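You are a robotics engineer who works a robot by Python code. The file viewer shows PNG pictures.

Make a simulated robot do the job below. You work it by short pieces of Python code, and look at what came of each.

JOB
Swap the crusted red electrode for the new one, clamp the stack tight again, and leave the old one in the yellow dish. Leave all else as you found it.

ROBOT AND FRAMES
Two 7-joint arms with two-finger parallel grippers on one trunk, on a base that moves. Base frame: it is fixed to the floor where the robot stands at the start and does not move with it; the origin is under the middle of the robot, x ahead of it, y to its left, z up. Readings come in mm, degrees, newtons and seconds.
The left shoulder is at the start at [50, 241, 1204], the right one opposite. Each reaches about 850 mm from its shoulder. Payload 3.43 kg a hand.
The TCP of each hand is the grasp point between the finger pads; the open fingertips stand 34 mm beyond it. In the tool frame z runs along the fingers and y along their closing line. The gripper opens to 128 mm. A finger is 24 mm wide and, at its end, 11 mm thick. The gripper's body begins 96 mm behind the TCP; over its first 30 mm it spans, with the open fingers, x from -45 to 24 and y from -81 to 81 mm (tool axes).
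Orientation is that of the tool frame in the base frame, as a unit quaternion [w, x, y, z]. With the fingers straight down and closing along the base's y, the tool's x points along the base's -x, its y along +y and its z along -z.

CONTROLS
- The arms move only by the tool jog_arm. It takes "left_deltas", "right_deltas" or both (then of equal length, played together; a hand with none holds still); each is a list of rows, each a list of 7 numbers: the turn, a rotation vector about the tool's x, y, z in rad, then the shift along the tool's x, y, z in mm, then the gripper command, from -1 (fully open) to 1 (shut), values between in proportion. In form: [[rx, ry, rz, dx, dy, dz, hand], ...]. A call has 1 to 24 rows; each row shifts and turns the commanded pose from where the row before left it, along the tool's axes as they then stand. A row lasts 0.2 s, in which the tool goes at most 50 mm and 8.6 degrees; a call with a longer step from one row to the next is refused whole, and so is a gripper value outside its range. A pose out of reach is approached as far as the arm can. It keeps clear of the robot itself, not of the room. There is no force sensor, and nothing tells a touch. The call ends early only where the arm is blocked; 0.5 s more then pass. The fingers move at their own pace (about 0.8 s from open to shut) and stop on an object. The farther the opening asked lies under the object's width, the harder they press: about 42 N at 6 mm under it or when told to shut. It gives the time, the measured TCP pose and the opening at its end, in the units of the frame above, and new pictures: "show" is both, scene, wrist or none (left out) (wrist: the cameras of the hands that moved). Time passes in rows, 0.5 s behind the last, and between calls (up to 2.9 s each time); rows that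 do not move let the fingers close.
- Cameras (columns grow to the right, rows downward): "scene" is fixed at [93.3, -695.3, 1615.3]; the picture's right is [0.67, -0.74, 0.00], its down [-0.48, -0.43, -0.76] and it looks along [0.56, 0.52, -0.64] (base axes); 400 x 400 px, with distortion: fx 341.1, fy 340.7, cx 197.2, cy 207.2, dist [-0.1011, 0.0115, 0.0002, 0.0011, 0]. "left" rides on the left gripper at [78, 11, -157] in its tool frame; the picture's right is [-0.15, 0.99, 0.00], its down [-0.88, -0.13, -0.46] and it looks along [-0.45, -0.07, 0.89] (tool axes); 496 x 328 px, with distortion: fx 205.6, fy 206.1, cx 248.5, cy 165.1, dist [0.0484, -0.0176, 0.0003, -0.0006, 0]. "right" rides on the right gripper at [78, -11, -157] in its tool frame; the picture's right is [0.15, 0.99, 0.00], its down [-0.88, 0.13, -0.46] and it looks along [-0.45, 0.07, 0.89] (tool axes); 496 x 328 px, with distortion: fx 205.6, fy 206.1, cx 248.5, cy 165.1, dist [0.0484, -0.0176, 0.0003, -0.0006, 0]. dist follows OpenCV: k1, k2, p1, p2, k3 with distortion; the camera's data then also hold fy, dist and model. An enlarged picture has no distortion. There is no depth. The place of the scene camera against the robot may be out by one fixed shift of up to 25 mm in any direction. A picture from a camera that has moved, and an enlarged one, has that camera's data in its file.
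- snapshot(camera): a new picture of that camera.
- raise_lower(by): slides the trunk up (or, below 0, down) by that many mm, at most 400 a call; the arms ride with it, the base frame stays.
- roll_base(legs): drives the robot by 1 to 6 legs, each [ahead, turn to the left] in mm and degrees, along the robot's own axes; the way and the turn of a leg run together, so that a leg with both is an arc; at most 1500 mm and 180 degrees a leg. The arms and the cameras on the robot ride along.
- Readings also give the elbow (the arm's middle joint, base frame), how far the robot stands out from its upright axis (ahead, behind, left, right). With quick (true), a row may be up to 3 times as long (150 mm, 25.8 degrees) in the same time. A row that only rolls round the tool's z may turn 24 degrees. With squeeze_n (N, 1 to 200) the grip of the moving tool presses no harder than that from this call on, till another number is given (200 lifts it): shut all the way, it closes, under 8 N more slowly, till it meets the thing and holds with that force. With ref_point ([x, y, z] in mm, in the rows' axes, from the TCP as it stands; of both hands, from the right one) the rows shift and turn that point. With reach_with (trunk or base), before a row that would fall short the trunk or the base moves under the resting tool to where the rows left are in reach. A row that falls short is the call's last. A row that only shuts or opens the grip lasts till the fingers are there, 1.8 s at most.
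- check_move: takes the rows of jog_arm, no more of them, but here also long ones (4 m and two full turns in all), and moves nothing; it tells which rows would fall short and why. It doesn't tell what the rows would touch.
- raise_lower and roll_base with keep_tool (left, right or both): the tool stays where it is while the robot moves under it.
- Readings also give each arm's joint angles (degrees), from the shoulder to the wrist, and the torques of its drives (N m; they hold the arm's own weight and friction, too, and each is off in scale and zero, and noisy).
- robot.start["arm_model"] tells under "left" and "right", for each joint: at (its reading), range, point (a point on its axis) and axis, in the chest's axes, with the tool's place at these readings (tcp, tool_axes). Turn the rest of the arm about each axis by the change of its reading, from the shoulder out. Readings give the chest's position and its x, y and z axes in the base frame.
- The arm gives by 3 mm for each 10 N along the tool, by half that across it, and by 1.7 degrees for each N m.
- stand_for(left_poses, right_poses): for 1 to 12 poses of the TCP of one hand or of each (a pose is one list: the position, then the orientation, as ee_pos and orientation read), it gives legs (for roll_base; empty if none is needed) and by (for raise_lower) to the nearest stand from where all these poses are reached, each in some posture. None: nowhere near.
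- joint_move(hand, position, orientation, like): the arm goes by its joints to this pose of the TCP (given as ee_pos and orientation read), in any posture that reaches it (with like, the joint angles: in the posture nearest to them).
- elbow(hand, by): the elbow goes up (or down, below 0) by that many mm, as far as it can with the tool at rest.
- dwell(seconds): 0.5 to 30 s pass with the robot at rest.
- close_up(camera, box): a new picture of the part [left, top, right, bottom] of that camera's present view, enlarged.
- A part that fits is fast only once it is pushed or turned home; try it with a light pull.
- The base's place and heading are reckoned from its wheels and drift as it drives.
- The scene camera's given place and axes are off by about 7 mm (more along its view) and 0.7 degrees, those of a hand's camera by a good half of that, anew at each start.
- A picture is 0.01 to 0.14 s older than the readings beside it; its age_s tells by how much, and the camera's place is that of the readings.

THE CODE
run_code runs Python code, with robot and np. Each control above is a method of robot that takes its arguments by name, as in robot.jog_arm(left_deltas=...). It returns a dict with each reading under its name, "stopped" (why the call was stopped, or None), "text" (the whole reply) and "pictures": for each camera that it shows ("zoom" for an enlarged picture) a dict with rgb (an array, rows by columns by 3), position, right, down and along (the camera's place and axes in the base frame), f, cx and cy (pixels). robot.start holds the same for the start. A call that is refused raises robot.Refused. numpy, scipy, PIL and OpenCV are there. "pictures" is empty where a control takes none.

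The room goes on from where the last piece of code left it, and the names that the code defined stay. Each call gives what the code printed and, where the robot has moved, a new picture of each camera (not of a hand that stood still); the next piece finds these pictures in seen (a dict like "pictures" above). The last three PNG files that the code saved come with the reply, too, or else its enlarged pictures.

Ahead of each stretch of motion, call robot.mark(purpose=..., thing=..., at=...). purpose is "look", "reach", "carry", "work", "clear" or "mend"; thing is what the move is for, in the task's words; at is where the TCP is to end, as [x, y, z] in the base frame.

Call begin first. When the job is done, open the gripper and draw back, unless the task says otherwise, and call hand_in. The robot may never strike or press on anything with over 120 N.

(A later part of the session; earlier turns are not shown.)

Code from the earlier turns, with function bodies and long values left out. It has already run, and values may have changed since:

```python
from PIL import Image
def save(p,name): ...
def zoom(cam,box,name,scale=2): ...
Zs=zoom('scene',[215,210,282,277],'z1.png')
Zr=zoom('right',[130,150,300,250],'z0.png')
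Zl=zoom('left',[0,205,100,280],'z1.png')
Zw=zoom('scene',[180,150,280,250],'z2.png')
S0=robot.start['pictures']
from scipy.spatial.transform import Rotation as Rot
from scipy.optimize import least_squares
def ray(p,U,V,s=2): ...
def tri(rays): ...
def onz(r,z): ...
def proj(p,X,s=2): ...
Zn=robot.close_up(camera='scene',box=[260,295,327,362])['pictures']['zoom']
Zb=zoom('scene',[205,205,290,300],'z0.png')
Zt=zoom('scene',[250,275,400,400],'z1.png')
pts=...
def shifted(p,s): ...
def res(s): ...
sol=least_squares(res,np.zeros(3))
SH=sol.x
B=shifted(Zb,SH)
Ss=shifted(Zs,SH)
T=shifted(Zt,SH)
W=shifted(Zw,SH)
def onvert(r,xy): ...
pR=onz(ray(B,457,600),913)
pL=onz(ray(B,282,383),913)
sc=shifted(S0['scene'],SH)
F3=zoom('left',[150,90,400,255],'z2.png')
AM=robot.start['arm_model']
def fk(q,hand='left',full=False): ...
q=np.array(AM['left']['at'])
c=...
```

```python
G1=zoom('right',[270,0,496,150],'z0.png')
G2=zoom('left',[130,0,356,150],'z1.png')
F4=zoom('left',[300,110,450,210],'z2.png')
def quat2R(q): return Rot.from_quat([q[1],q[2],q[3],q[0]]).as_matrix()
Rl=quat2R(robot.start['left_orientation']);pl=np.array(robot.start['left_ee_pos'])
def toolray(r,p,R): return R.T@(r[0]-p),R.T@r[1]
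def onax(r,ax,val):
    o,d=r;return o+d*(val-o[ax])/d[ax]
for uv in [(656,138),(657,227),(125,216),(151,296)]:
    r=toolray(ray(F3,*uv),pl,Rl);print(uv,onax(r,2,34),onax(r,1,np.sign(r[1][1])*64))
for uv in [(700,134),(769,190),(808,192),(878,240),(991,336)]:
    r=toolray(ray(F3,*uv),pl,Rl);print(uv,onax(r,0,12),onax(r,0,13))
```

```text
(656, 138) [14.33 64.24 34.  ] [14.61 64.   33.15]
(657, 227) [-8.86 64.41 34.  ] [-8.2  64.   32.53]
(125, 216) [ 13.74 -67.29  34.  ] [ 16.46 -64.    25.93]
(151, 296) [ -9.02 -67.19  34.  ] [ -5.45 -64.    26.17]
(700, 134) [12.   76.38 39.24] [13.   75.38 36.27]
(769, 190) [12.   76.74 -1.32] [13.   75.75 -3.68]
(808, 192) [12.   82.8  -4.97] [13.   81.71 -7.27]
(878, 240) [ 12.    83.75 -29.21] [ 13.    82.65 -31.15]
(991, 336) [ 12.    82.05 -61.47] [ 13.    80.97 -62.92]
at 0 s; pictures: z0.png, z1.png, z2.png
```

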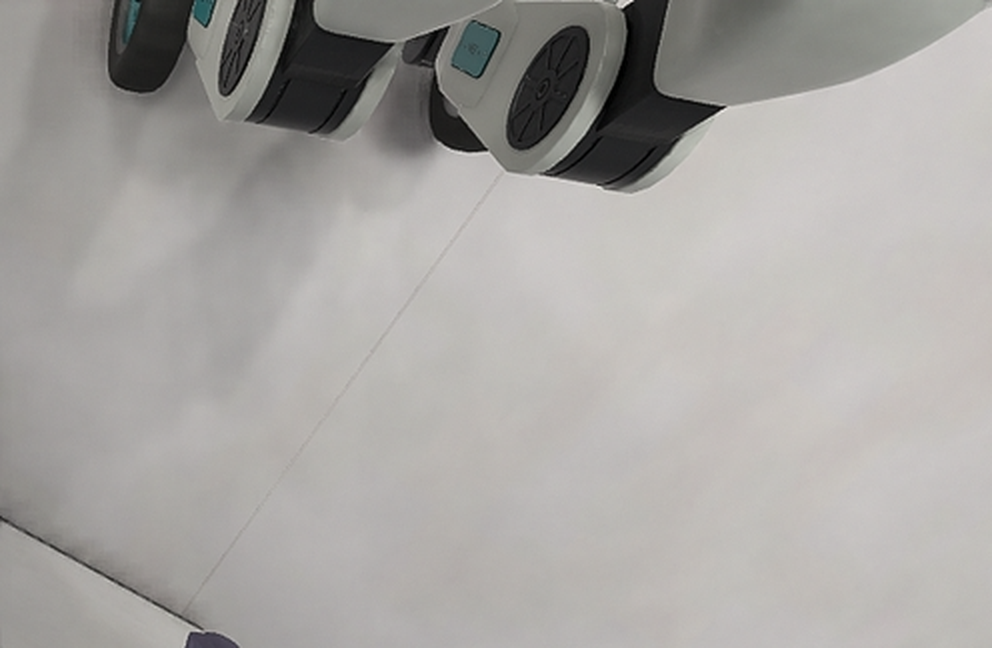

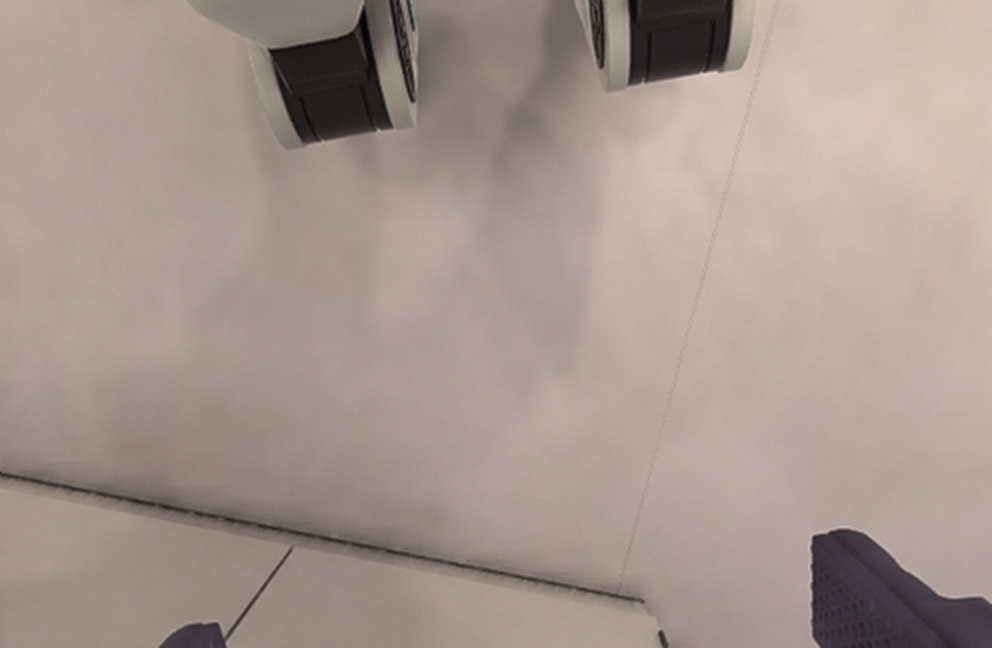

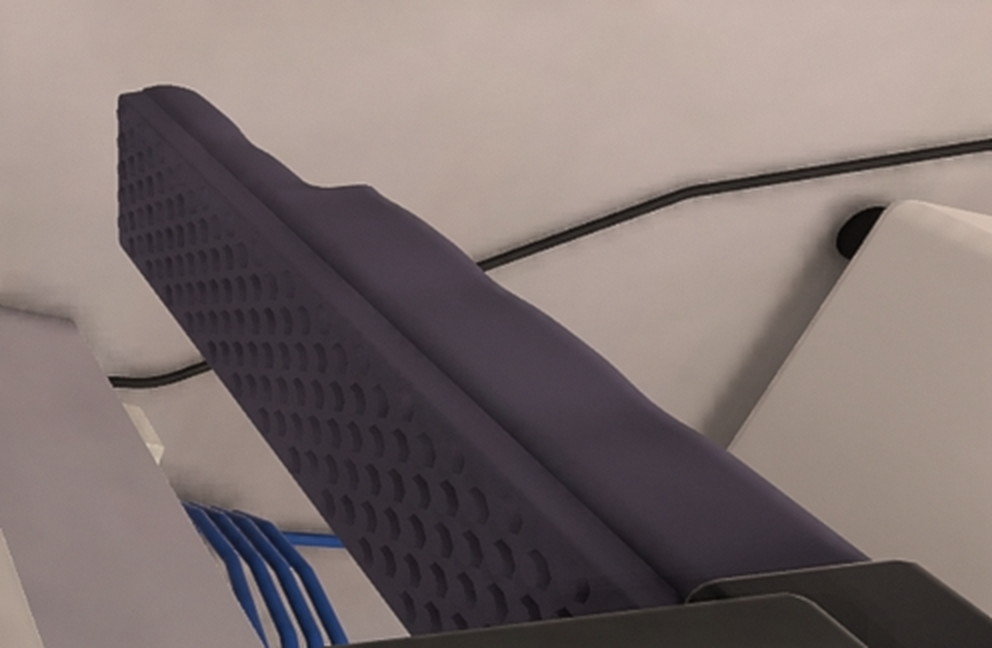

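```python
HB=-20.3;C0=np.array([636.8,-386.1])
def Rz(a): return Rot.from_euler('z',a,degrees=True).as_matrix()
def bw(u,v,z): return np.r_[C0+Rz(HB)[:2,:2]@[u,v],z]
RD=np.diag([-1.,1,-1])
def Rtool(yaw): return Rz(yaw)@RD   # yaw 0: camera on the -x side
def ik(p,R,q0,hand='left',ez=None):
    lo,hi=np.array(AM[hand]['range']).T
    lo=lo.copy();hi=hi.copy();lo[6]=-400;hi[6]=400
    def f(q):
        pp,RR,P=fk(q,hand,True)
        e=[*(pp-p),*(200*Rot.from_matrix(RR@R.T).as_rotvec()),*(0.01*(q-q0)[:6])]
        e.append(0.03*(P[3][2]-(P[1][2]+P[5][2])/2-40))
        return e
    s=least_squares(f,np.clip(q0,lo+1,hi-1),bounds=(lo,hi));pp,RR,P=fk(s.x,hand,True)
    return s.x,np.linalg.norm(pp-p),P
keys={'nutL':(0,51,1049,0),'nutR':(0,-51,1049,0),'red':(0,0,1002,0),'new':(-24,-203,942,0),'rest':(103,-236,946,90),'rest2':(103,-236,946,-90),'bar':(0,0,1040,90),'bar2':(0,0,1040,-90),'dish':(105,350,945,0),'dishhi':(105,350,1070,0),'tray':(40,-200,942,0)}
for turn,d,back in [(-60,270,0),(-65,300,20),(-55,260,0),(-50,230,0)]:
    b=np.r_[Rz(turn)[:2,0]*d,1204];h=turn+back
    print('stand',turn,d,back,b,'bench uv',Rz(-HB)[:2,:2]@(b[:2]-C0))
    for k,(u,v,z,yaw) in keys.items():
        p=Rz(-h)@(bw(u,v,z)-b);R=Rtool(HB+yaw-h)
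        qq,e,P=ik(p,R,np.array(AM['left']['at']))
        print('  ',k,np.round(qq),round(e,1),round(np.linalg.norm(P[5]-P[1])))
```

```text
stand -60 270 0 [ 135.   -233.83 1204.  ] bench uv [-523.46  -31.28]
   nutL [ 158.   80. -147.  118.  -77.   95. -107.] 0.0 348
   nutR [ 124.   63. -116.  110.  -75.   89.  -97.] 0.0 382
   red [ 128.   73. -126.  117.  -81.   86. -101.] 0.0 355
   new [  97.   38. -105.   93.  -85.   79.  -86.] 0.0 448
   rest [  97.   25. -111.   53.  -74.   79.  -24.] 0.0 563
   rest2 [  97.   25. -111.   53.  -74.   79. -205.] 0.0 563
   bar [ 137.   72. -130.  115.  -76.   89.  -12.] 0.0 360
   bar2 [ 137.   72. -130.  115.  -76.   89. -192.] 0.0 360
   dish [  71.  107.  -83.   80.  -83.   80. -167.] 0.0 492
   dishhi [  43.  113.  -47.   77.  -74.   92. -169.] 0.0 502
   tray [  97.   37. -106.   80.  -82.   79.  -99.] 0.0 492
stand -65 300 20 [ 126.79 -271.89 1204.  ] bench uv [-517.96  -69.83]
   nutL [ 124.   64. -117.  109.  -75.   89. -114.] 0.0 388
   nutR [ 112.   47. -105.  101.  -75.   89. -104.] 0.0 421
   red [ 110.   57. -109.  107.  -80.   85. -107.] 0.0 395
   new [  96.   21. -104.   84.  -83.   79.  -94.] 0.0 481
   rest [  96.   -0. -124.   31.  -57.   79.  -39.] 0.0 599
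   rest2 [  96.   -0. -124.   31.  -57.   79. -219.] 0.0 599
   bar [ 115.   56. -109.  106.  -76.   88.  -18.] 0.0 400
   bar2 [ 115.   56. -109.  106.  -76.   88. -198.] 0.0 400
   dish [ 123.   81. -135.   69.  -81.   81. -170.] 0.0 526
   dishhi [ 149.   75. -147.   65.  -79.   96. -172.] 0.0 536
   tray [  96.   18. -106.   68.  -79.   79. -107.] 0.0 527
stand -55 260 0 [ 149.13 -212.98 1204.  ] bench uv [-517.44   -6.82]
   nutL [ 132.   69. -124.  114.  -75.   90. -104.] 0.0 366
   nutR [ 114.   52. -107.  104.  -75.   89.  -96.] 0.0 409
   red [ 113.   62. -111.  111.  -81.   85.  -98.] 0.0 378
   new [  96.   25. -104.   83.  -83.   79.  -89.] 0.0 484
   rest [  97.    7. -122.   33.  -60.   79.  -33.] 0.0 596
   rest2 [  97.    7. -122.   33.  -60.   79. -213.] 0.0 596
   bar [ 119.   61. -113.  110.  -76.   89.   -9.] 0.0 383
   bar2 [ 119.   61. -113.  110.  -76.   89. -189.] 0.0 383
   dish [  62.   99.  -71.   83.  -85.   82. -161.] 0.0 482
   dishhi [  25.  108.  -27.   80.  -74.   92. -163.] 0.0 493
   tray [  96.   24. -107.   69.  -79.   79. -102.] 0.0 526
stand -50 230 0 [ 147.84 -176.19 1204.  ] bench uv [-531.41   27.23]
   nutL [ 116.   55. -109.  103.  -75.   89. -105.] 0.0 410
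   nutR [ 109.   38. -103.   90.  -75.   89. -100.] 0.0 460
   red [ 106.   47. -105.   99.  -80.   85. -100.] 0.0 427
   new [  96.    9. -106.   63.  -78.   79.  -98.] 0.0 540
   rest [ 88. -10. -94.   8. -87.  82. -43.] 16.6 611
   rest2 [  88.  -10.  -93.    8.  -88.   82. -223.] 16.6 611
   bar [ 111.   47. -105.   98.  -76.   88.  -11.] 0.0 431
   bar2 [ 111.   47. -105.   98.  -76.   88. -191.] 0.0 431
   dish [ 128.   83. -138.   80.  -84.   81. -156.] 0.0 494
   dishhi [ 153.   78. -147.   77.  -80.   97. -157.] 0.0 504
   tray [  96.    4. -114.   44.  -69.   79. -114.] 0.0 581
at 0 s; pictures: none, as the robot has not moved
```

```python
robot.mark(purpose='reach',thing='clamp nut of the stack',at=[619,-434,1050])
r=robot.roll_base(legs=[[0,-75],[220,0],[100,22]])
print(r['text'])
LAST=r
```

```text
t: 6.4
left_ee_pos: [265.9, -560.7, 1136.5]
left_orientation: [0.0, 0.449, 0.893, -0.001]
left_width: 128.0
left_joint angles: [116.5, 11.0, -83.2, 105.6, -61.7, 93.6, -82.8]
left_joint torques: [11.59, 3.47, 5.57, -1.85, 0.11, 0.2, 0.03]
left_elbow: [518.0, -394.2, 1345.0]
right_ee_pos: [-31.2, -829.1, 1164.0]
right_orientation: [0.0, 0.45, 0.893, 0.0]
right_width: 128.1
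right_joint angles: [-4.6, 110.9, 27.0, 106.4, -63.0, 103.7, -154.4]
right_joint torques: [6.67, 10.57, 6.42, -2.03, -0.03, -0.02, 0.09]
right_elbow: [-277.3, -677.6, 1321.9]
trunk travel left (down, up): [-375.0, 26.0]
robot x, y, heading: [98.3, -301.9, -53.4]
stands out: [392.0, 280.0, 333.0, 597.0]
chest position: [101.2, -303.7, 1202.6]
chest axes: [[0.5949, -0.8038, -0.0003], [0.8038, 0.5949, -0.0003], [0.0004, -0.0001, 1.0]]
at 6 s; pictures: scene, right, left
```

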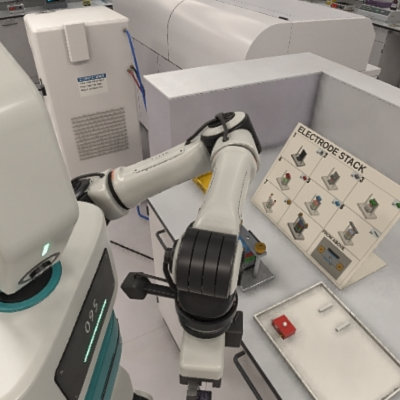

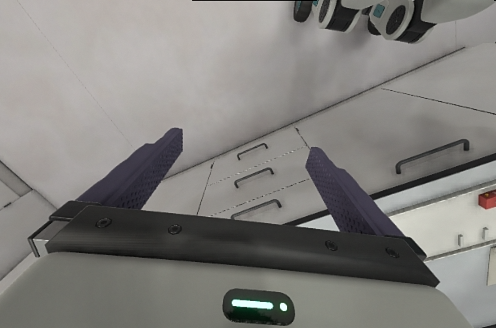

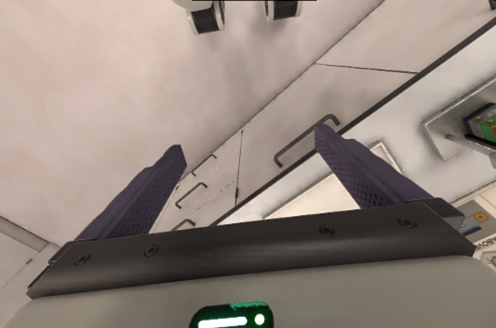

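```python
def tile(ims,name,cols=2):
    w=max(i.width for i in ims);h=max(i.height for i in ims);rows=(len(ims)+cols-1)//cols
    o=Image.new('RGB',(w*cols,h*rows))
    for k,i in enumerate(ims): o.paste(i,((k%cols)*w,(k//cols)*h))
    o.save(name)
def zoomb(cam,box,name,scale=2,gain=1.0):
    p=robot.close_up(camera=cam,box=box)['pictures']['zoom']
    a=np.clip(255*(np.asarray(p['rgb'])/255.)**(1/gain),0,255).astype(np.uint8)
    im=Image.fromarray(a);im=im.resize((im.width*scale,im.height*scale),Image.LANCZOS);im.save(name)
    return p
FA=zoomb('left',[140,130,222,184],'z0.png',gain=1.6)
FB=zoomb('left',[285,110,367,164],'z1.png',gain=1.6)
V0=zoomb('left',[396,60,496,170],'z2.png',gain=1.3)
P0=(np.array(LAST['left_ee_pos']),quat2R(LAST['left_orientation']))
for p in (FA,FB,V0): print({k:v for k,v in p.items() if k!='rgb'})
print(P0[1].T@(FA['position']-P0[0]),P0[1].T@np.array([FA['right'],FA['down'],FA['along']]).T)
```

```text
{'position': array([ 229. , -491.4, 1293. ]), 'right': array([ 0.88,  0.47, -0.  ]), 'down': array([ 0.42, -0.78,  0.46]), 'along': array([ 0.21, -0.4 , -0.89]), 'f': 1240.5, 'cx': 650.7, 'cy': 210.5, 'age_s': 0.029}
{'position': array([ 229. , -491.4, 1293. ]), 'right': array([ 0.88,  0.47, -0.  ]), 'down': array([ 0.42, -0.78,  0.46]), 'along': array([ 0.21, -0.4 , -0.89]), 'f': 1242.3, 'cx': -215.4, 'cy': 330.9, 'age_s': 0.029}
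{'position': array([ 229. , -491.4, 1293. ]), 'right': array([ 0.88,  0.47, -0.  ]), 'down': array([ 0.42, -0.78,  0.46]), 'along': array([ 0.21, -0.4 , -0.89]), 'f': 622.5, 'cx': -248.7, 'cy': 309.9, 'age_s': 0.029}
[  77.49   11.43 -156.59] [[-0.15 -0.88 -0.45]
 [ 0.99 -0.13 -0.07]
 [ 0.   -0.45  0.89]]
at 6 s; pictures: z0.png, z1.png, z2.png
```

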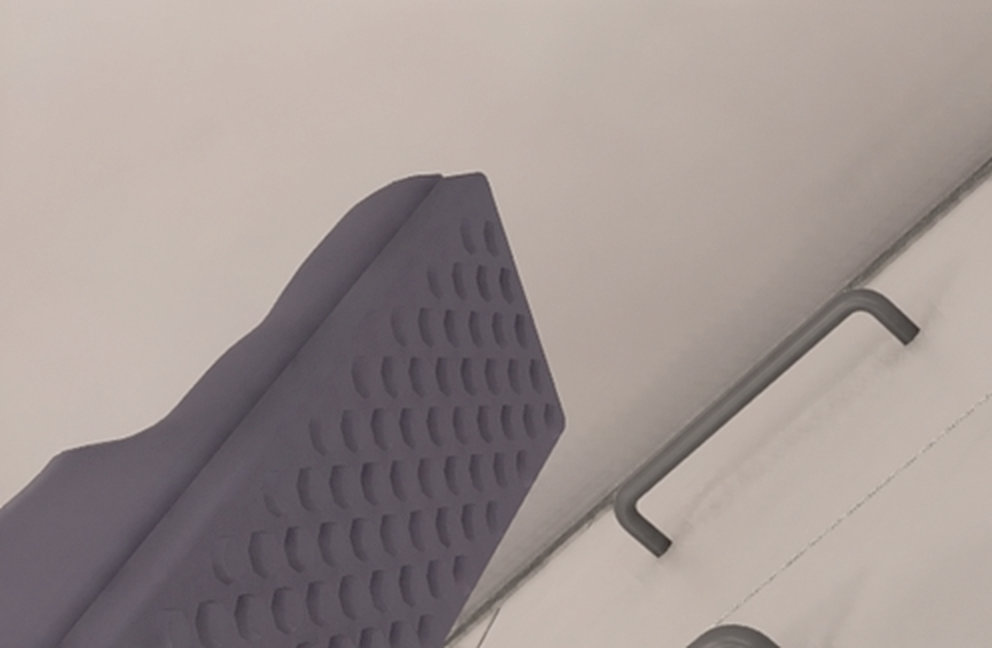

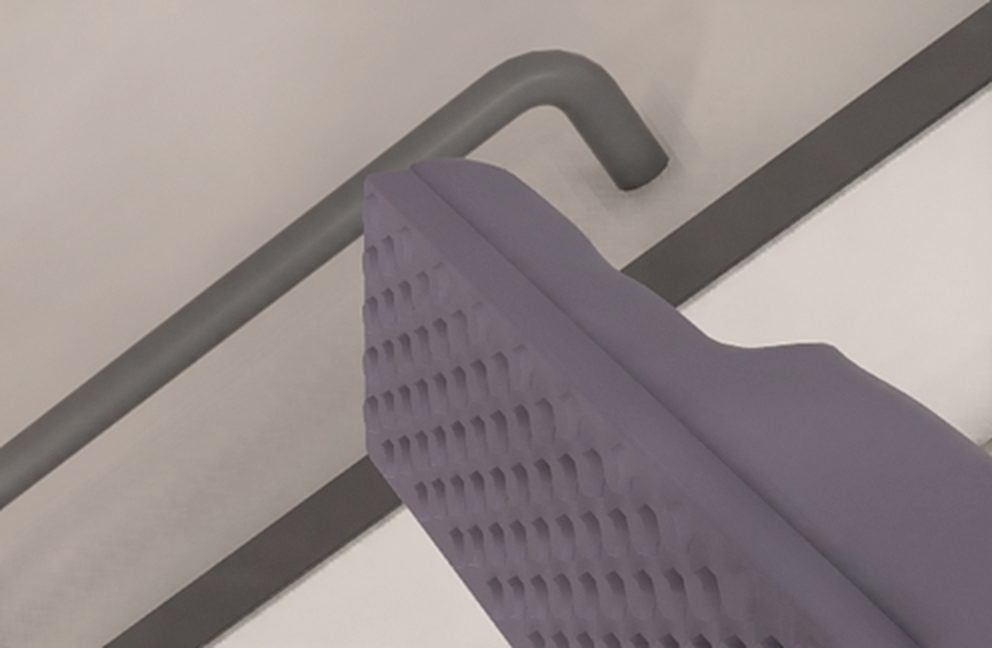

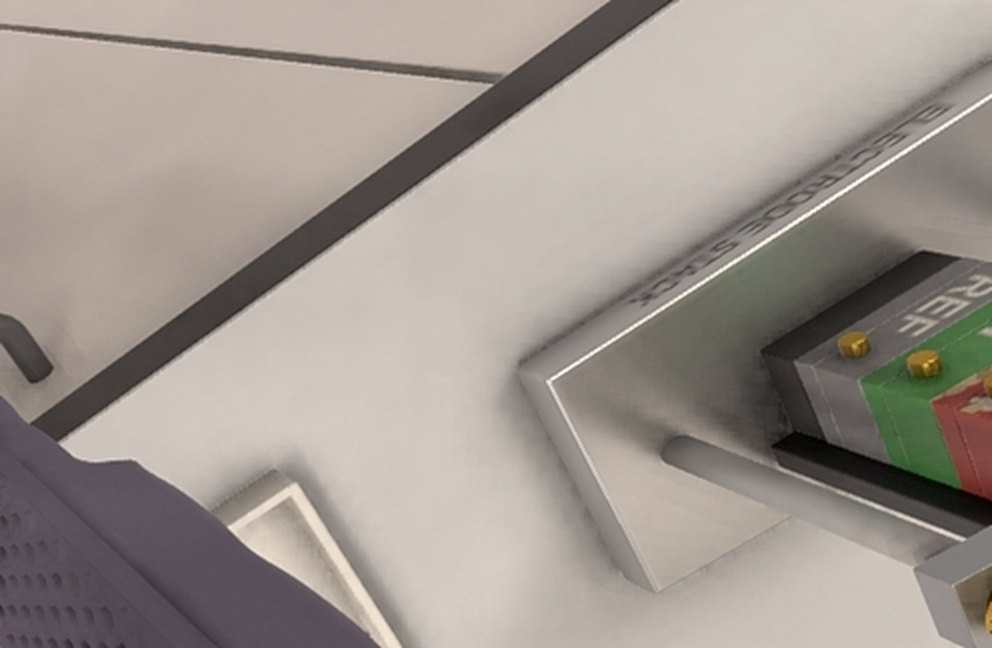

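```python
for p,uv in [(FA,(485,173)),(FA,(566,426)),(FB,(365,176)),(FB,(366,455))]:
    r=toolray(ray(p,*uv),*P0);print(uv,onax(r,2,34))
print('plate corner',onz(ray(V0,549,381),913),onz(ray(V0,657,589),913),'blk',onz(ray(V0,761,352),913))
def R2q(R):
    q=Rot.from_matrix(R).as_quat();return [q[3],q[0],q[1],q[2]]
def pose(r=None):
    r=r or LAST
    return np.array(r['left_ee_pos'],float),quat2R(r['left_orientation'])
def yawof(R): return np.degrees(np.arctan2(-R[1,0],-R[0,0]))
def g(w): return float(np.clip(1-2*w/128.,-1,1))
CMD={'p':pose()[0],'R':pose()[1],'g':-1.0,'yaw':yawof(pose()[1])}
def plan(wps,start=None):
    """wps: list of dict(p,yaw,g,step,astep,n,hold). Returns rows and the end state."""
    st=dict(start or CMD);rows=[]
    for w in wps:
        p1=np.array(w.get('p',st['p']),float);y1=w.get('yaw',st['yaw']);g1=w.get('g',st['g'])
        n=w.get('n') or max(1,int(np.ceil(np.linalg.norm(p1-st['p'])/w.get('step',40))),int(np.ceil(abs(y1-st['yaw'])/w.get('astep',8.3))))
        p0,y0,g0=st['p'].copy(),st['yaw'],st['g']
        tilt0=Rot.from_matrix(Rtool(y0).T@st['R']).as_rotvec()
        for k in range(1,n+1):
            s=k/n
            pk=p0+(p1-p0)*s;yk=y0+(y1-y0)*s
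            Rk=Rtool(yk)@Rot.from_rotvec(tilt0*(1-s)).as_matrix()
            gk=g1 if w.get('gnow') else g0+(g1-g0)*s
            rv=Rot.from_matrix(st['R'].T@Rk).as_rotvec();d=st['R'].T@(pk-st['p'])
            rows.append([float(round(x,6)) for x in rv]+[float(round(x,4)) for x in d]+[float(gk)])
            st={'p':pk,'R':Rk,'g':gk,'yaw':yk}
        for k in range(w.get('hold',0)): rows.append([0,0,0,0,0,0,float(st['g'])])
    return rows,st
def report(r):
    p,R=pose(r);tl=np.degrees(R[:2,2])
    print('t',r['t'],'stopped',r['stopped'],'pos',p,'err',p-CMD['p'],'yaw %.2f (cmd %.2f)'%(yawof(R),CMD['yaw']),'tilt',tl,'w',r['left_width'])
    print('   q',r['left_joint angles'],'tau',r['left_joint torques'],'chest',r['chest position'])
def go(wps,show='none',**kw):
    global LAST,CMD
    rows,st=plan(wps)
    assert len(rows)<=24,len(rows)
    r=robot.jog_arm(left_deltas=rows,**({'show':show} if show!='none' else {}),**kw)
    LAST=r;CMD=st;report(r)
    if r['stopped']: print(r['text'])
    return r
wps=[dict(p=bw(-45,-85,1120),yaw=HB-20,g=g(80),step=35)]
rows,_=plan(wps);print(len(rows));print(robot.check_move(left_deltas=rows)['text'])
robot.mark(purpose='reach',thing='right clamp nut',at=[619,-434,1050])
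r=go(wps)
```

```text
(485, 173) [ 13.6  -65.88  34.  ]
(566, 426) [-10.   -65.82  34.  ]
(365, 176) [14.42 64.96 34.  ]
(366, 455) [-9.37 65.   34.  ]
plate corner [ 567.69 -435.03  913.  ] [ 657.96 -468.1   913.  ] blk [ 617.72 -397.76  913.  ]
10
every row is in reach
t 8.8 stopped None pos [ 566.1 -449.3 1120.8] err [0.99 0.91 0.8 ] yaw -40.24 (cmd -40.30) tilt [0.15 0.07] w 79.8
   q [110.5, 61.2, -86.0, 110.8, -72.4, 106.7, -114.2] tau [11.58, -3.41, 5.76, -0.75, 0.02, 0.29, 0.12] chest [98.9, -304.3, 1204.8]
at 9 s; pictures: scene, left
```

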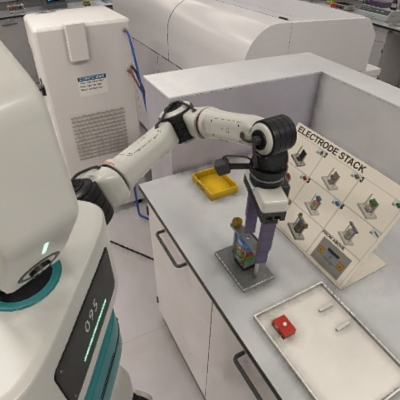

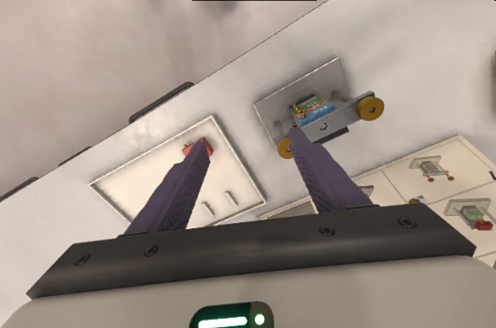

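```python
P1=pose()
A1=zoomb('left',[245,50,395,165],'z0.png',gain=1.2)
A2=zoomb('left',[270,85,390,163],'z1.png',gain=1.2)
A3=zoomb('left',[160,110,280,228],'z2.png',gain=1.0)
print(P1[1].T@(A1['position']-P1[0]))
```

```text
[  78.01   10.6  -157.07]
at 9 s; pictures: z0.png, z1.png, z2.png
```

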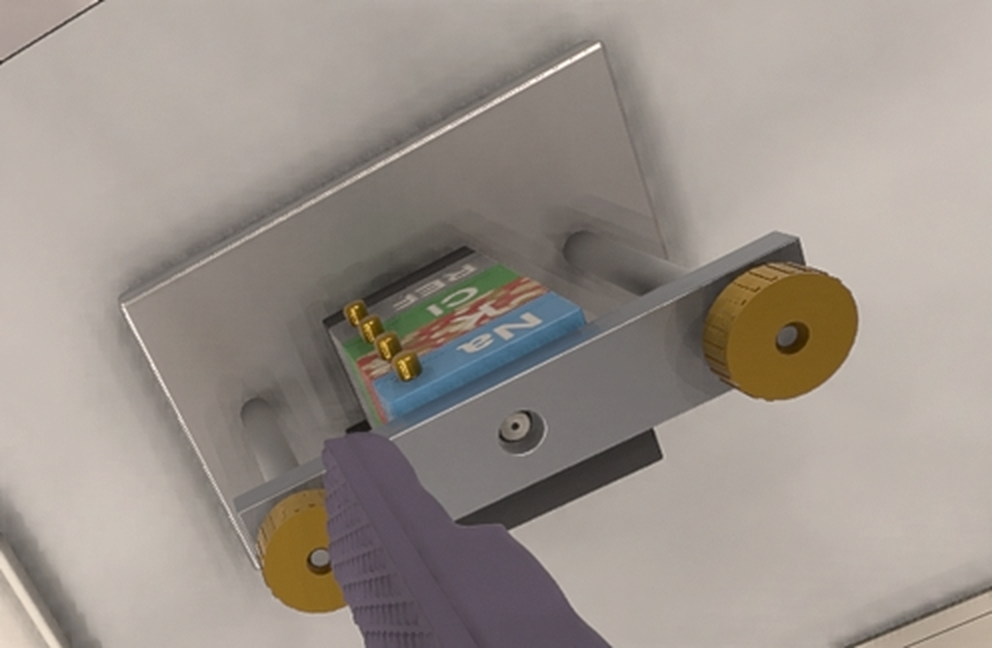

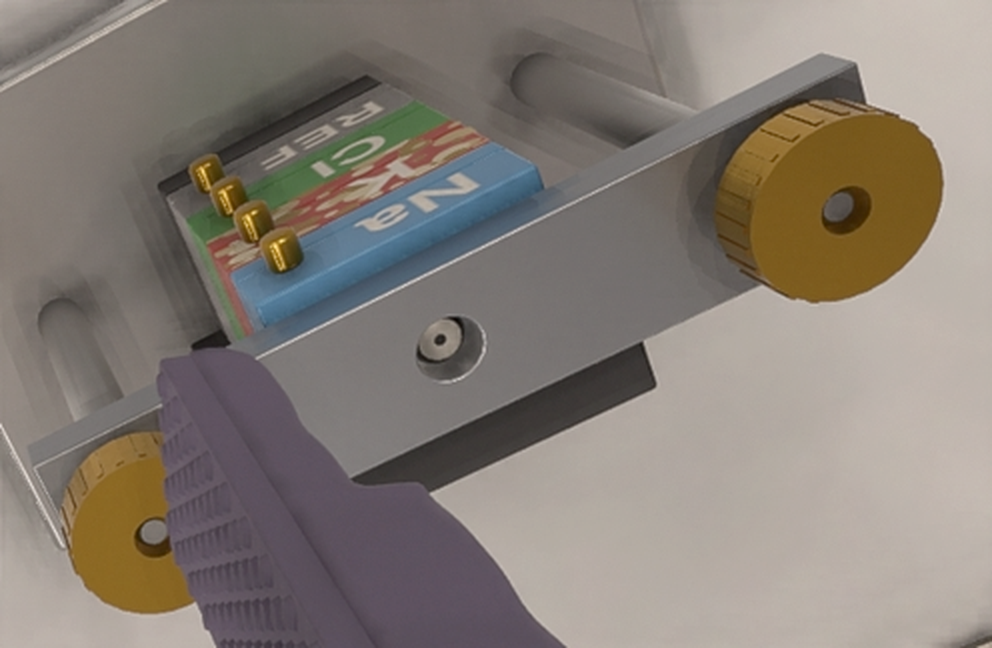

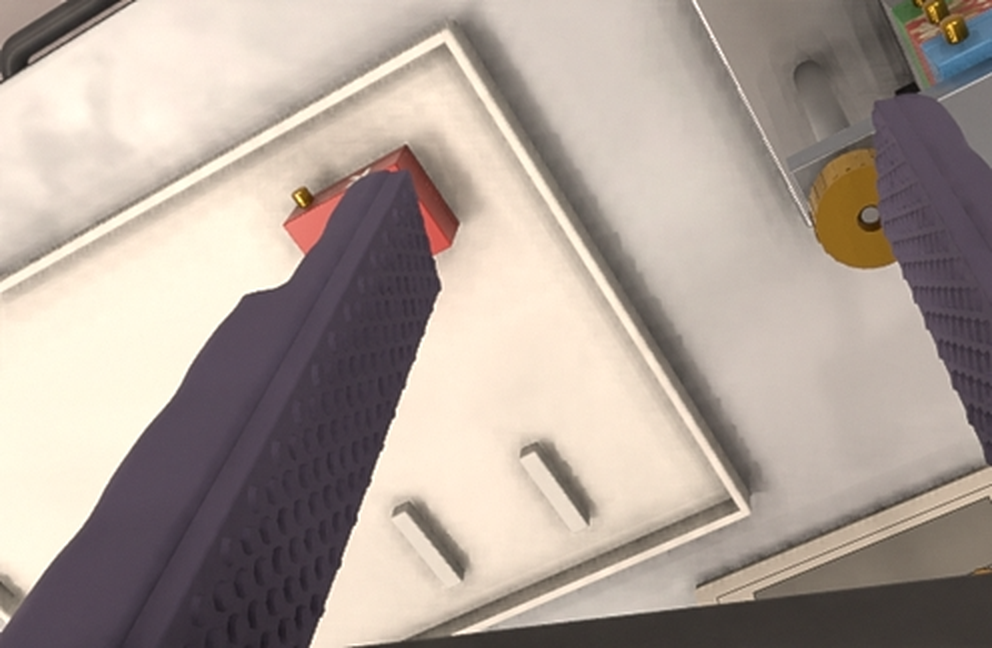

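```python
HE_p=np.array([77.8,11.0,-156.8])
HE_R=P0[1].T@np.array([FA['right'],FA['down'],FA['along']]).T
HE_R2=P1[1].T@np.array([A1['right'],A1['down'],A1['along']]).T
print(np.degrees(Rot.from_matrix(HE_R.T@HE_R2).as_rotvec()))
HE_R=Rot.from_matrix([HE_R,HE_R2]).mean().as_matrix()
def camR(p): 
    U,_,Vt=np.linalg.svd(np.array([p['right'],p['down'],p['along']]).T);return U@Vt
def withpose(p,pos,R):
    q=dict(p);q['position']=pos;q['right'],q['down'],q['along']=R.T;return q
def corrL(p,x,dp=None):
    R=camR(p);pos=np.array(p['position'])+R@x[:3];R=R@Rot.from_rotvec(np.radians(x[3:6])).as_matrix()
    if dp is not None:
        pos=pos+dp[:3];R=Rot.from_rotvec(np.radians(dp[3:6])).as_matrix()@R
    return withpose(p,pos,R)
def intool(p,x): return corrL(withpose(p,HE_p,HE_R),x)
def corrS(p,x): return withpose(p,np.array(p['position'])+x[:3],Rot.from_rotvec(np.radians(x[3:6])).as_matrix()@camR(p))
OBS=[]  # (view id, picture, point, uv, sigma px in the 2x picture)
def add(vid,p,d,s=1.5):
    for k,uv in d.items(): OBS.append((vid,p,k,np.array(uv,float),s))
FING=[(FA,128,+1,-1,(485,173)),(FA,128,-1,-1,(566,426)),(FB,128,1,1,(365,176)),(FB,128,-1,1,(366,455)),
      (A3,79.8,1,-1,(411,171)),(A3,79.8,-1,-1,(441,288)),(A2,79.8,1,1,(160,360))]
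add('S',Zs,dict(nutR=(540,428),nutL=(264,121),hole=(388,321),barFLt=(179,161),barFRt=(515,544),barBRt=(616,503),barFLb=(178,186),barFRb=(512,574),blkFR=(339,727),blkFL=(229,594),naFL=(262,313),naFR=(380,447),wallBL=(410,237)),2)
add('S',Zb,dict(plFL=(124,394),plFR=(366,709),plBR=(622,594)),2)
add('S',Zt,dict(trFL=(20,263),trBL=(356,99)),2)
add('S',Zn,dict(nip=(292,331),rFL=(155,291),rBL=(282,226),rFR=(297,472),rBR=(425,403)),2)
add('v0',V0,dict(plFR=(549,381),plBR=(657,589),blkFR=(761,352),blkFL=(923,251),trFL=(295,484),barFRt=(953,586),barFRb=(914,565)),2)
add('v1',A1,dict(plFR=(122,303),plFL=(600,42)),2)
add('v1',A2,dict(nutL=(846,211),nutR=(156,536),hole=(451,348),barFLt=(857,64),barFLb=(823,53),barFRt=(33,466),barFRb=(30,443),blkFR=(158,186),blkFL=(366,75),naFL=(538,168),naFR=(257,309),wallBL=(656,386)),2)
add('v1',A3,dict(trFL=(448,30),trBL=(750,514),rFR=(284,225),rBL=(452,248)),2)
def BA(verbose=True,extra=None):
    names=sorted({o[2] for o in OBS});vids=sorted({o[0] for o in OBS if o[0]!='S'})
    X0=[]
    for n in names:
        rs=[ray(shifted(o[1],SH) if o[0]=='S' else o[1],*o[3]) for o in OBS if o[2]==n]
        X0.append(tri(rs)[0] if len(rs)>1 else onz(rs[0],923))
    x0=np.r_[np.zeros(6),SH,np.zeros(3),12,0,0,np.zeros(6*len(vids)),np.ravel(X0)]
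    def unpack(x): return x[:6],x[6:12],x[12:15],dict(zip(vids,x[15:15+6*len(vids)].reshape(-1,6))),dict(zip(names,x[15+6*len(vids):].reshape(-1,3)))
    def f(x,lab=False):
        h,s,fg,dv,X=unpack(x);e=[];cache={}
        for vid,p,n,uv,sg in OBS:
            if id(p) not in cache: cache[id(p)]=corrS(p,s) if vid=='S' else corrL(p,h,dv[vid])
            e+=list((proj(cache[id(p)],X[n])-uv)/sg)
        for p,Wd,sx,sy,uv in FING:
            e+=list((proj(intool(p,h),[sx*fg[0],sy*(Wd/2+fg[2]),34+fg[1]])-uv)/2)
        e+=list(h[:3]/4)+list(h[3:]/0.4)+list(s[:3]/15)+list(s[3:]/0.6)+[(fg[0]-12)/1,fg[1]/1,fg[2]/0.7]
        for v in vids: e+=list(dv[v][:3]/0.35)+list(dv[v][3:]/0.08)
        for a,b in LEVEL:
            if a in X and b in X: e.append((X[a][2]-X[b][2])/0.15)
        for a,b in VERT:
            if a in X and b in X: e+=list((X[a][:2]-X[b][:2])/0.2)
        return np.array(e)
    sol=least_squares(f,x0,loss='soft_l1',f_scale=2)
    h,s,fg,dv,X=unpack(sol.x)
    if verbose:
        cov=np.linalg.pinv(sol.jac.T@sol.jac);sd=np.sqrt(np.diag(cov))
        print('hand',h,'sd',sd[:6],'\nscene',s,'finger',fg,'rms',np.sqrt(np.mean(sol.fun**2)))
        for v in vids: print(v,dv[v])
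        for i,n in enumerate(names): print(n,X[n],'uv',Rz(-HB)[:2,:2]@(X[n][:2]-C0),'sd',sd[15+6*len(vids)+3*i:][:3])
        for i,o in enumerate(OBS):
            if np.abs(sol.fun[2*i:2*i+2]).max()>2: print('  big',o[0],o[2],sol.fun[2*i:2*i+2]*o[4])
    return h,s,fg,dv,X
LEVEL=[('nutL','nutR'),('barFLt','barFRt'),('barFLt','barBRt'),('barFLt','hole'),('plFL','plFR'),('plFL','plBR'),('plFL','blkFR'),('plFL','blkFL'),('trFL','trBL'),('rFL','rBL'),('rFL','rFR'),('rFL','rBR'),('naFL','naFR'),('barFLb','barFRb')]
VERT=[('barFLt','barFLb'),('barFRt','barFRb')]
Hc,Sc,Fg,DV,X=BA()
```

```text
[-0.02 -0.14 -0.  ]
hand [ 1.42  1.54  3.38 -0.07 -0.03  0.28] sd [0.81 1.03 1.56 0.26 0.21 0.07] 
scene [-1.17 -5.87 10.01  0.03 -0.65 -0.45] finger [11.72 -0.09  0.7 ] rms 0.4583778489222246
v0 [ 0.01  0.01  0.01 -0.01 -0.    0.  ]
v1 [-0.01 -0.   -0.02 -0.    0.01  0.  ]
barBRt [ 628.93 -452.21 1016.17] uv [ 15.55 -64.74] sd [1.25 0.95 2.36]
barFLb [ 651.8  -321.8  1006.86] uv [-8.24 65.51] sd [1.16 0.88 2.39]
barFLt [ 651.78 -321.84 1016.17] uv [-8.24 65.47] sd [1.16 0.88 2.35]
barFRb [ 605.6  -443.07 1006.83] uv [ -9.49 -64.26] sd [0.96 0.81 2.39]
barFRt [ 605.59 -443.19 1016.19] uv [ -9.47 -64.37] sd [0.96 0.8  2.35]
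blkFL [ 632.57 -360.1   915.52] uv [-12.99  22.92] sd [1.26 1.07 2.68]
blkFR [ 617.17 -402.51  915.53] uv [-12.72 -22.21] sd [1.23 1.05 2.68]
hole [ 640.67 -387.01 1016.19] uv [3.95 0.49] sd [1.12 0.77 2.36]
naFL [ 632.98 -360.02 1006.9 ] uv [-12.64  23.14] sd [1.16 0.8  2.52]
naFR [ 616.99 -402.91 1006.91] uv [-12.75 -22.64] sd [1.08 0.77 2.52]
nip [ 499.31 -584.8   999.4 ] uv [ -60.01 -234.06] sd [1.11 1.61 0.9 ]
nutL [ 659.1  -338.47 1032.44] uv [ 4.39 52.41] sd [1.31 0.83 2.45]
nutR [ 621.87 -435.98 1032.43] uv [  3.3  -51.96] sd [1.09 0.78 2.45]
plBR [ 658.11 -472.76  915.49] uv [ 50.06 -73.89] sd [1.69 1.22 2.68]
plFL [ 619.3  -301.15  915.51] uv [-45.89  73.6 ] sd [1.25 1.21 2.67]
plFR [ 567.84 -438.83  915.5 ] uv [-46.38 -73.38] sd [1.13 1.07 2.67]
rBL [ 569.47 -556.48  922.78] uv [  -4.04 -183.16] sd [1.23 1.48 2.56]
rBR [ 553.1  -598.8   922.78] uv [  -4.7  -228.53] sd [1.34 1.65 2.56]
rFL [ 538.13 -544.79  922.78] uv [ -37.49 -183.06] sd [1.22 1.45 2.56]
rFR [ 522.56 -587.35  922.78] uv [ -37.32 -228.38] sd [1.15 1.58 2.56]
trBL [ 728.87 -577.08  912.97] uv [ 152.61 -147.17] sd [2.03 1.83 2.51]
trFL [ 525.15 -501.03  912.97] uv [ -64.84 -146.52] sd [1.12 1.17 2.5 ]
wallBL [ 676.24 -369.02 1004.92] uv [31.07 29.7 ] sd [1.54 0.86 2.75]
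at 9 s; pictures: none, as the robot has not moved
```

```python
off=pose()[0]-CMD['p']
r=go([dict(p=np.array([621.9,-436.0,1084])-off,yaw=-85,g=g(46))])
P2=pose()
B1=zoomb('left',[200,105,320,183],'z0.png',gain=1.2)
B2=zoomb('left',[170,20,350,140],'z1.png',gain=1.2)
B3=zoomb('scene',[225,205,292,272],'z2.png',gain=1.2)
print(P2[1].T@(B1['position']-P2[0]))
```

```text
t 10.4 stopped None pos [ 621.6 -437.  1083.3] err [ 0.69 -0.09  0.1 ] yaw -84.97 (cmd -85.00) tilt [-0.16 -0.01] w 46.5
   q [105.1, 66.5, -87.1, 106.1, -79.1, 104.2, -170.3] tau [10.65, -3.22, 6.26, -0.21, 0.01, 0.23, 0.12] chest [99.3, -303.4, 1203.6]
[  77.32    9.77 -156.52]
at 10 s; pictures: scene, left, z0.png, z1.png, z2.png
```

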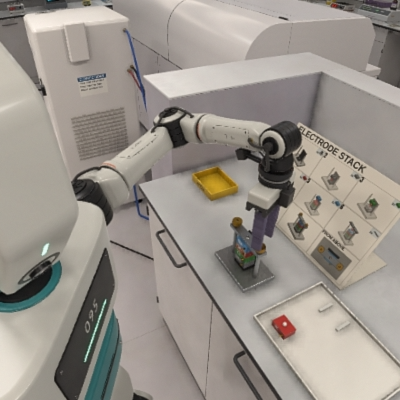

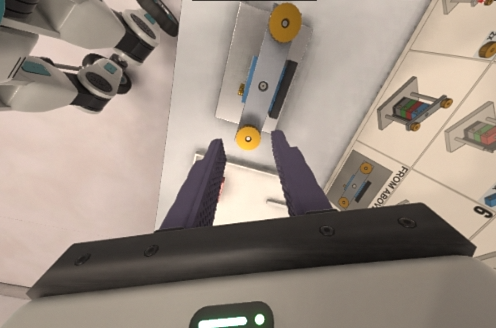

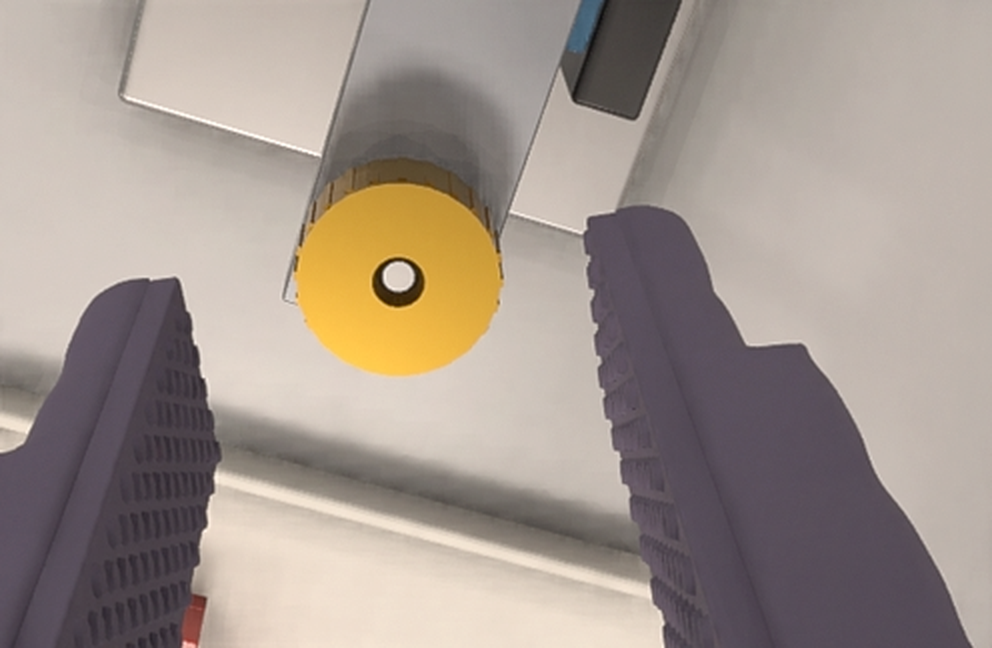

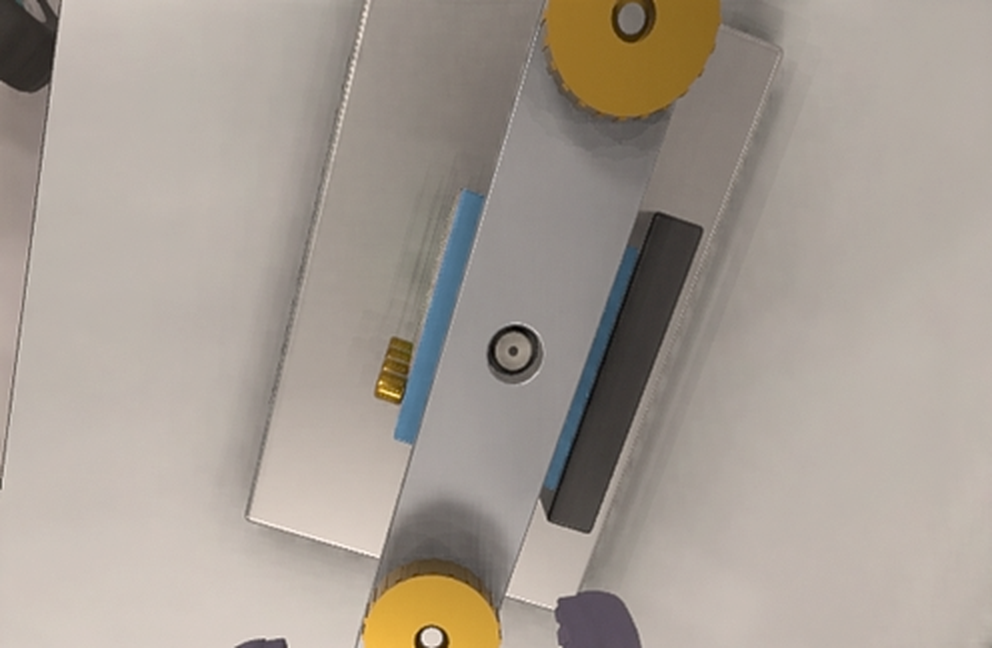

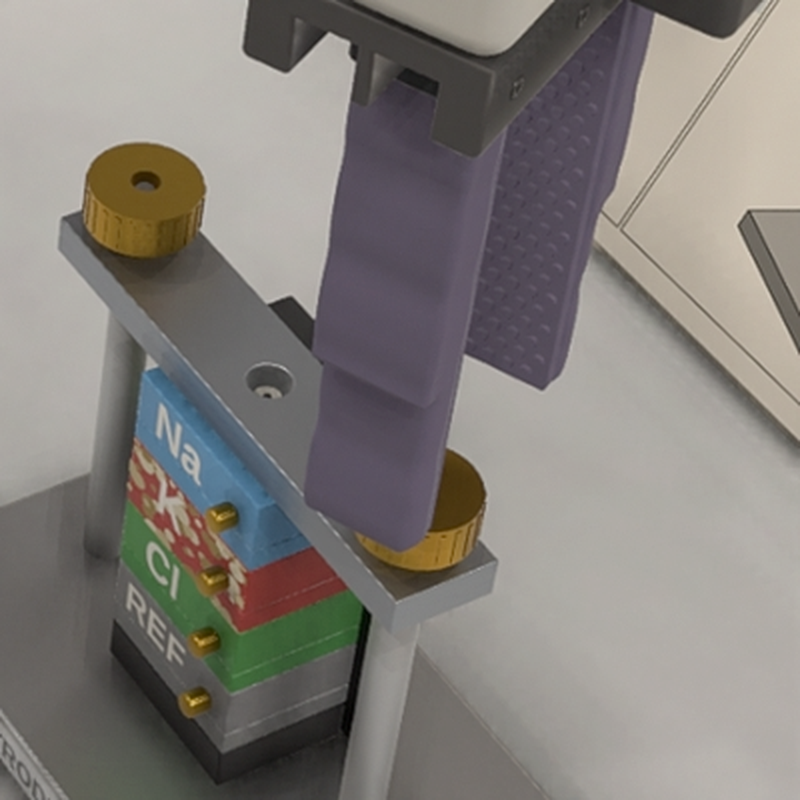

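```python
add('v2',B1,dict(nutR=(398.5,282),plFR=(121,96),barFRt=(283,300),wallBR=(637,119),wallFR=(574,102)),1.5)
add('v2',B2,dict(nutL=(633,19),hole=(515,354),naFL=(464,190),naFR=(394,439),wallBL=(703,226),wallFL=(657,212),plBL=(783,48)),2)
FING+=[(B1,46.5,1,-1,(178,277)),(B1,46.5,-1,-1,(221,450)),(B1,46.5,1,1,(585,218))]
add('S',B3,dict(tip2=(546,389)),2)
LEVEL+=[('wallBL','wallBR'),('wallBL','wallFL'),('wallBL','wallFR'),('plFL','plBL')]
# fingertip seen by the scene camera, tied to the hand camera through its image position
hB=intool(B1,Hc);add('v2',B1,dict(tip2=proj(hB,[-11.72,23.25+0.7,34])),2)
Hc,Sc,Fg,DV,X=BA()
print('tip2 by reading',P2[0]+P2[1]@[-11.72,23.95,34])
cB=corrL(B1,Hc,DV['v2'])
Rt=camR(cB)@camR(intool(B1,Hc)).T;pt=cB['position']-Rt@intool(B1,Hc)['position']
print('tool by picture',pt,'by reading',P2[0]);print('nutR in tool',Rt.T@(X['nutR']-pt),'bar top',Rt.T@(X['hole']-pt))
```

```text
hand [ 1.65  0.75  4.02 -0.29 -0.09  0.26] sd [0.57 0.9  1.13 0.22 0.15 0.06] 
scene [-0.11 -2.06  9.59 -0.26 -0.64 -0.48] finger [11.66 -0.15  0.44] rms 0.5555002800177637
v0 [ 0.06  0.08  0.08  0.01 -0.03  0.03]
v1 [-0.28 -0.2  -0.26 -0.02  0.1   0.01]
v2 [ 0.22  0.12  0.16 -0.01 -0.03 -0.02]
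barBRt [ 628.   -452.7  1016.77] uv [ 14.85 -65.52] sd [0.8  0.72 1.54]
barFLb [ 650.48 -323.13 1007.35] uv [-9.01 63.81] sd [0.62 0.63 1.59]
barFLt [ 650.45 -323.17 1016.77] uv [-9.04 63.76] sd [0.62 0.62 1.54]
barFRb [ 604.8  -443.7  1007.32] uv [-10.03 -65.13] sd [0.48 0.55 1.58]
barFRt [ 604.77 -443.86 1016.78] uv [-10.   -65.28] sd [0.45 0.54 1.53]
blkFL [ 631.95 -361.3   915.6 ] uv [-13.15  21.57] sd [0.76 0.81 1.75]
blkFR [ 616.69 -403.54  915.61] uv [-12.81 -23.33] sd [0.75 0.77 1.75]
hole [ 639.43 -387.91 1016.79] uv [ 3.1  -0.79] sd [0.54 0.52 1.54]
naFL [ 631.7  -361.07 1007.59] uv [-13.46  21.7 ] sd [0.55 0.54 1.63]
naFR [ 615.9  -403.59 1007.6 ] uv [-13.53 -23.66] sd [0.52 0.53 1.63]
nip [ 1887.15  -199.54 -1135.58] uv [1107.97  608.76] sd [10.08 11.24  6.28]
nutL [ 657.5  -339.81 1032.99] uv [ 3.35 50.6 ] sd [0.61 0.54 1.55]
nutR [ 621.11 -436.44 1032.95] uv [  2.75 -52.66] sd [0.46 0.53 1.55]
plBL [ 710.73 -335.66  915.57] uv [51.84 72.96] sd [0.92 0.96 1.75]
plBR [ 657.97 -473.44  915.56] uv [ 50.16 -74.57] sd [1.11 0.89 1.75]
plFL [ 618.58 -302.71  915.57] uv [-46.02  71.89] sd [0.82 0.96 1.75]
plFR [ 567.87 -439.47  915.53] uv [-46.13 -73.97] sd [0.63 0.75 1.74]
rBL [ 568.95 -556.93  923.9 ] uv [  -4.37 -183.76] sd [0.93 1.01 1.85]
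rBR [ 552.76 -599.09  923.9 ] uv [  -4.93 -228.91] sd [1.08 1.13 1.86]
rFL [ 537.68 -545.28  923.9 ] uv [ -37.73 -183.68] sd [0.98 1.01 1.85]
rFR [ 522.27 -587.66  923.9 ] uv [ -37.49 -228.78] sd [0.91 1.08 1.85]
tip2 [ 645.76 -447.28 1049.54] uv [ 29.63 -54.27] sd [0.54 0.6  1.56]
trBL [ 727.96 -577.64  913.81] uv [ 151.94 -148.02] sd [1.5  1.32 1.83]
trFL [ 524.79 -501.77  913.8 ] uv [ -64.92 -147.34] sd [0.88 0.83 1.82]
wallBL [ 675.04 -369.83 1005.14] uv [30.22 28.53] sd [0.74 0.57 1.85]
wallBR [ 654.55 -425.11 1005.14] uv [ 30.18 -30.43] sd [0.57 0.62 1.86]
wallFL [ 666.45 -366.74 1005.14] uv [21.09 28.44] sd [0.7  0.61 1.86]
wallFR [ 645.97 -422.23 1005.14] uv [ 21.14 -30.71] sd [0.54 0.61 1.86]
tip2 by reading [ 646.39 -446.58 1049.23]
tool by picture [ 620.95 -437.71 1083.3 ] by reading [ 621.6 -437.  1083.3]
nutR in tool [ 1.32  0.36 50.34] bar top [48.04 22.97 66.4 ]
at 10 s; pictures: none, as the robot has not moved
```

```python
r=go([dict(p=CMD['p']+[0.15,1.2,-28.6],yaw=-84,g=g(40),step=10)])
P3=pose()
C1=zoomb('left',[205,120,305,186],'z0.png',gain=1.2)
C3=zoomb('scene',[225,215,292,282],'z1.png',gain=1.2)
def toolpose_pic(p): 
    Rt=camR(p)@HE_R.T;return np.array(p['position'])-Rt@HE_p,Rt
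print(toolpose_pic(C1)[0],yawof(toolpose_pic(C1)[1]))
```

```text
t 11.5 stopped None pos [ 621.2 -435.  1056.2] err [0.14 0.71 1.6 ] yaw -84.00 (cmd -84.00) tilt [-0.16 -0.01] w 40.2
   q [101.8, 67.8, -88.2, 108.1, -81.5, 100.7, -169.4] tau [11.47, -1.09, 6.3, -0.23, 0.09, 0.26, 0.07] chest [99.3, -303.3, 1203.6]
[ 621.82 -436.12 1054.75] -84.03727003495732
at 12 s; pictures: scene, left, z0.png, z1.png
```

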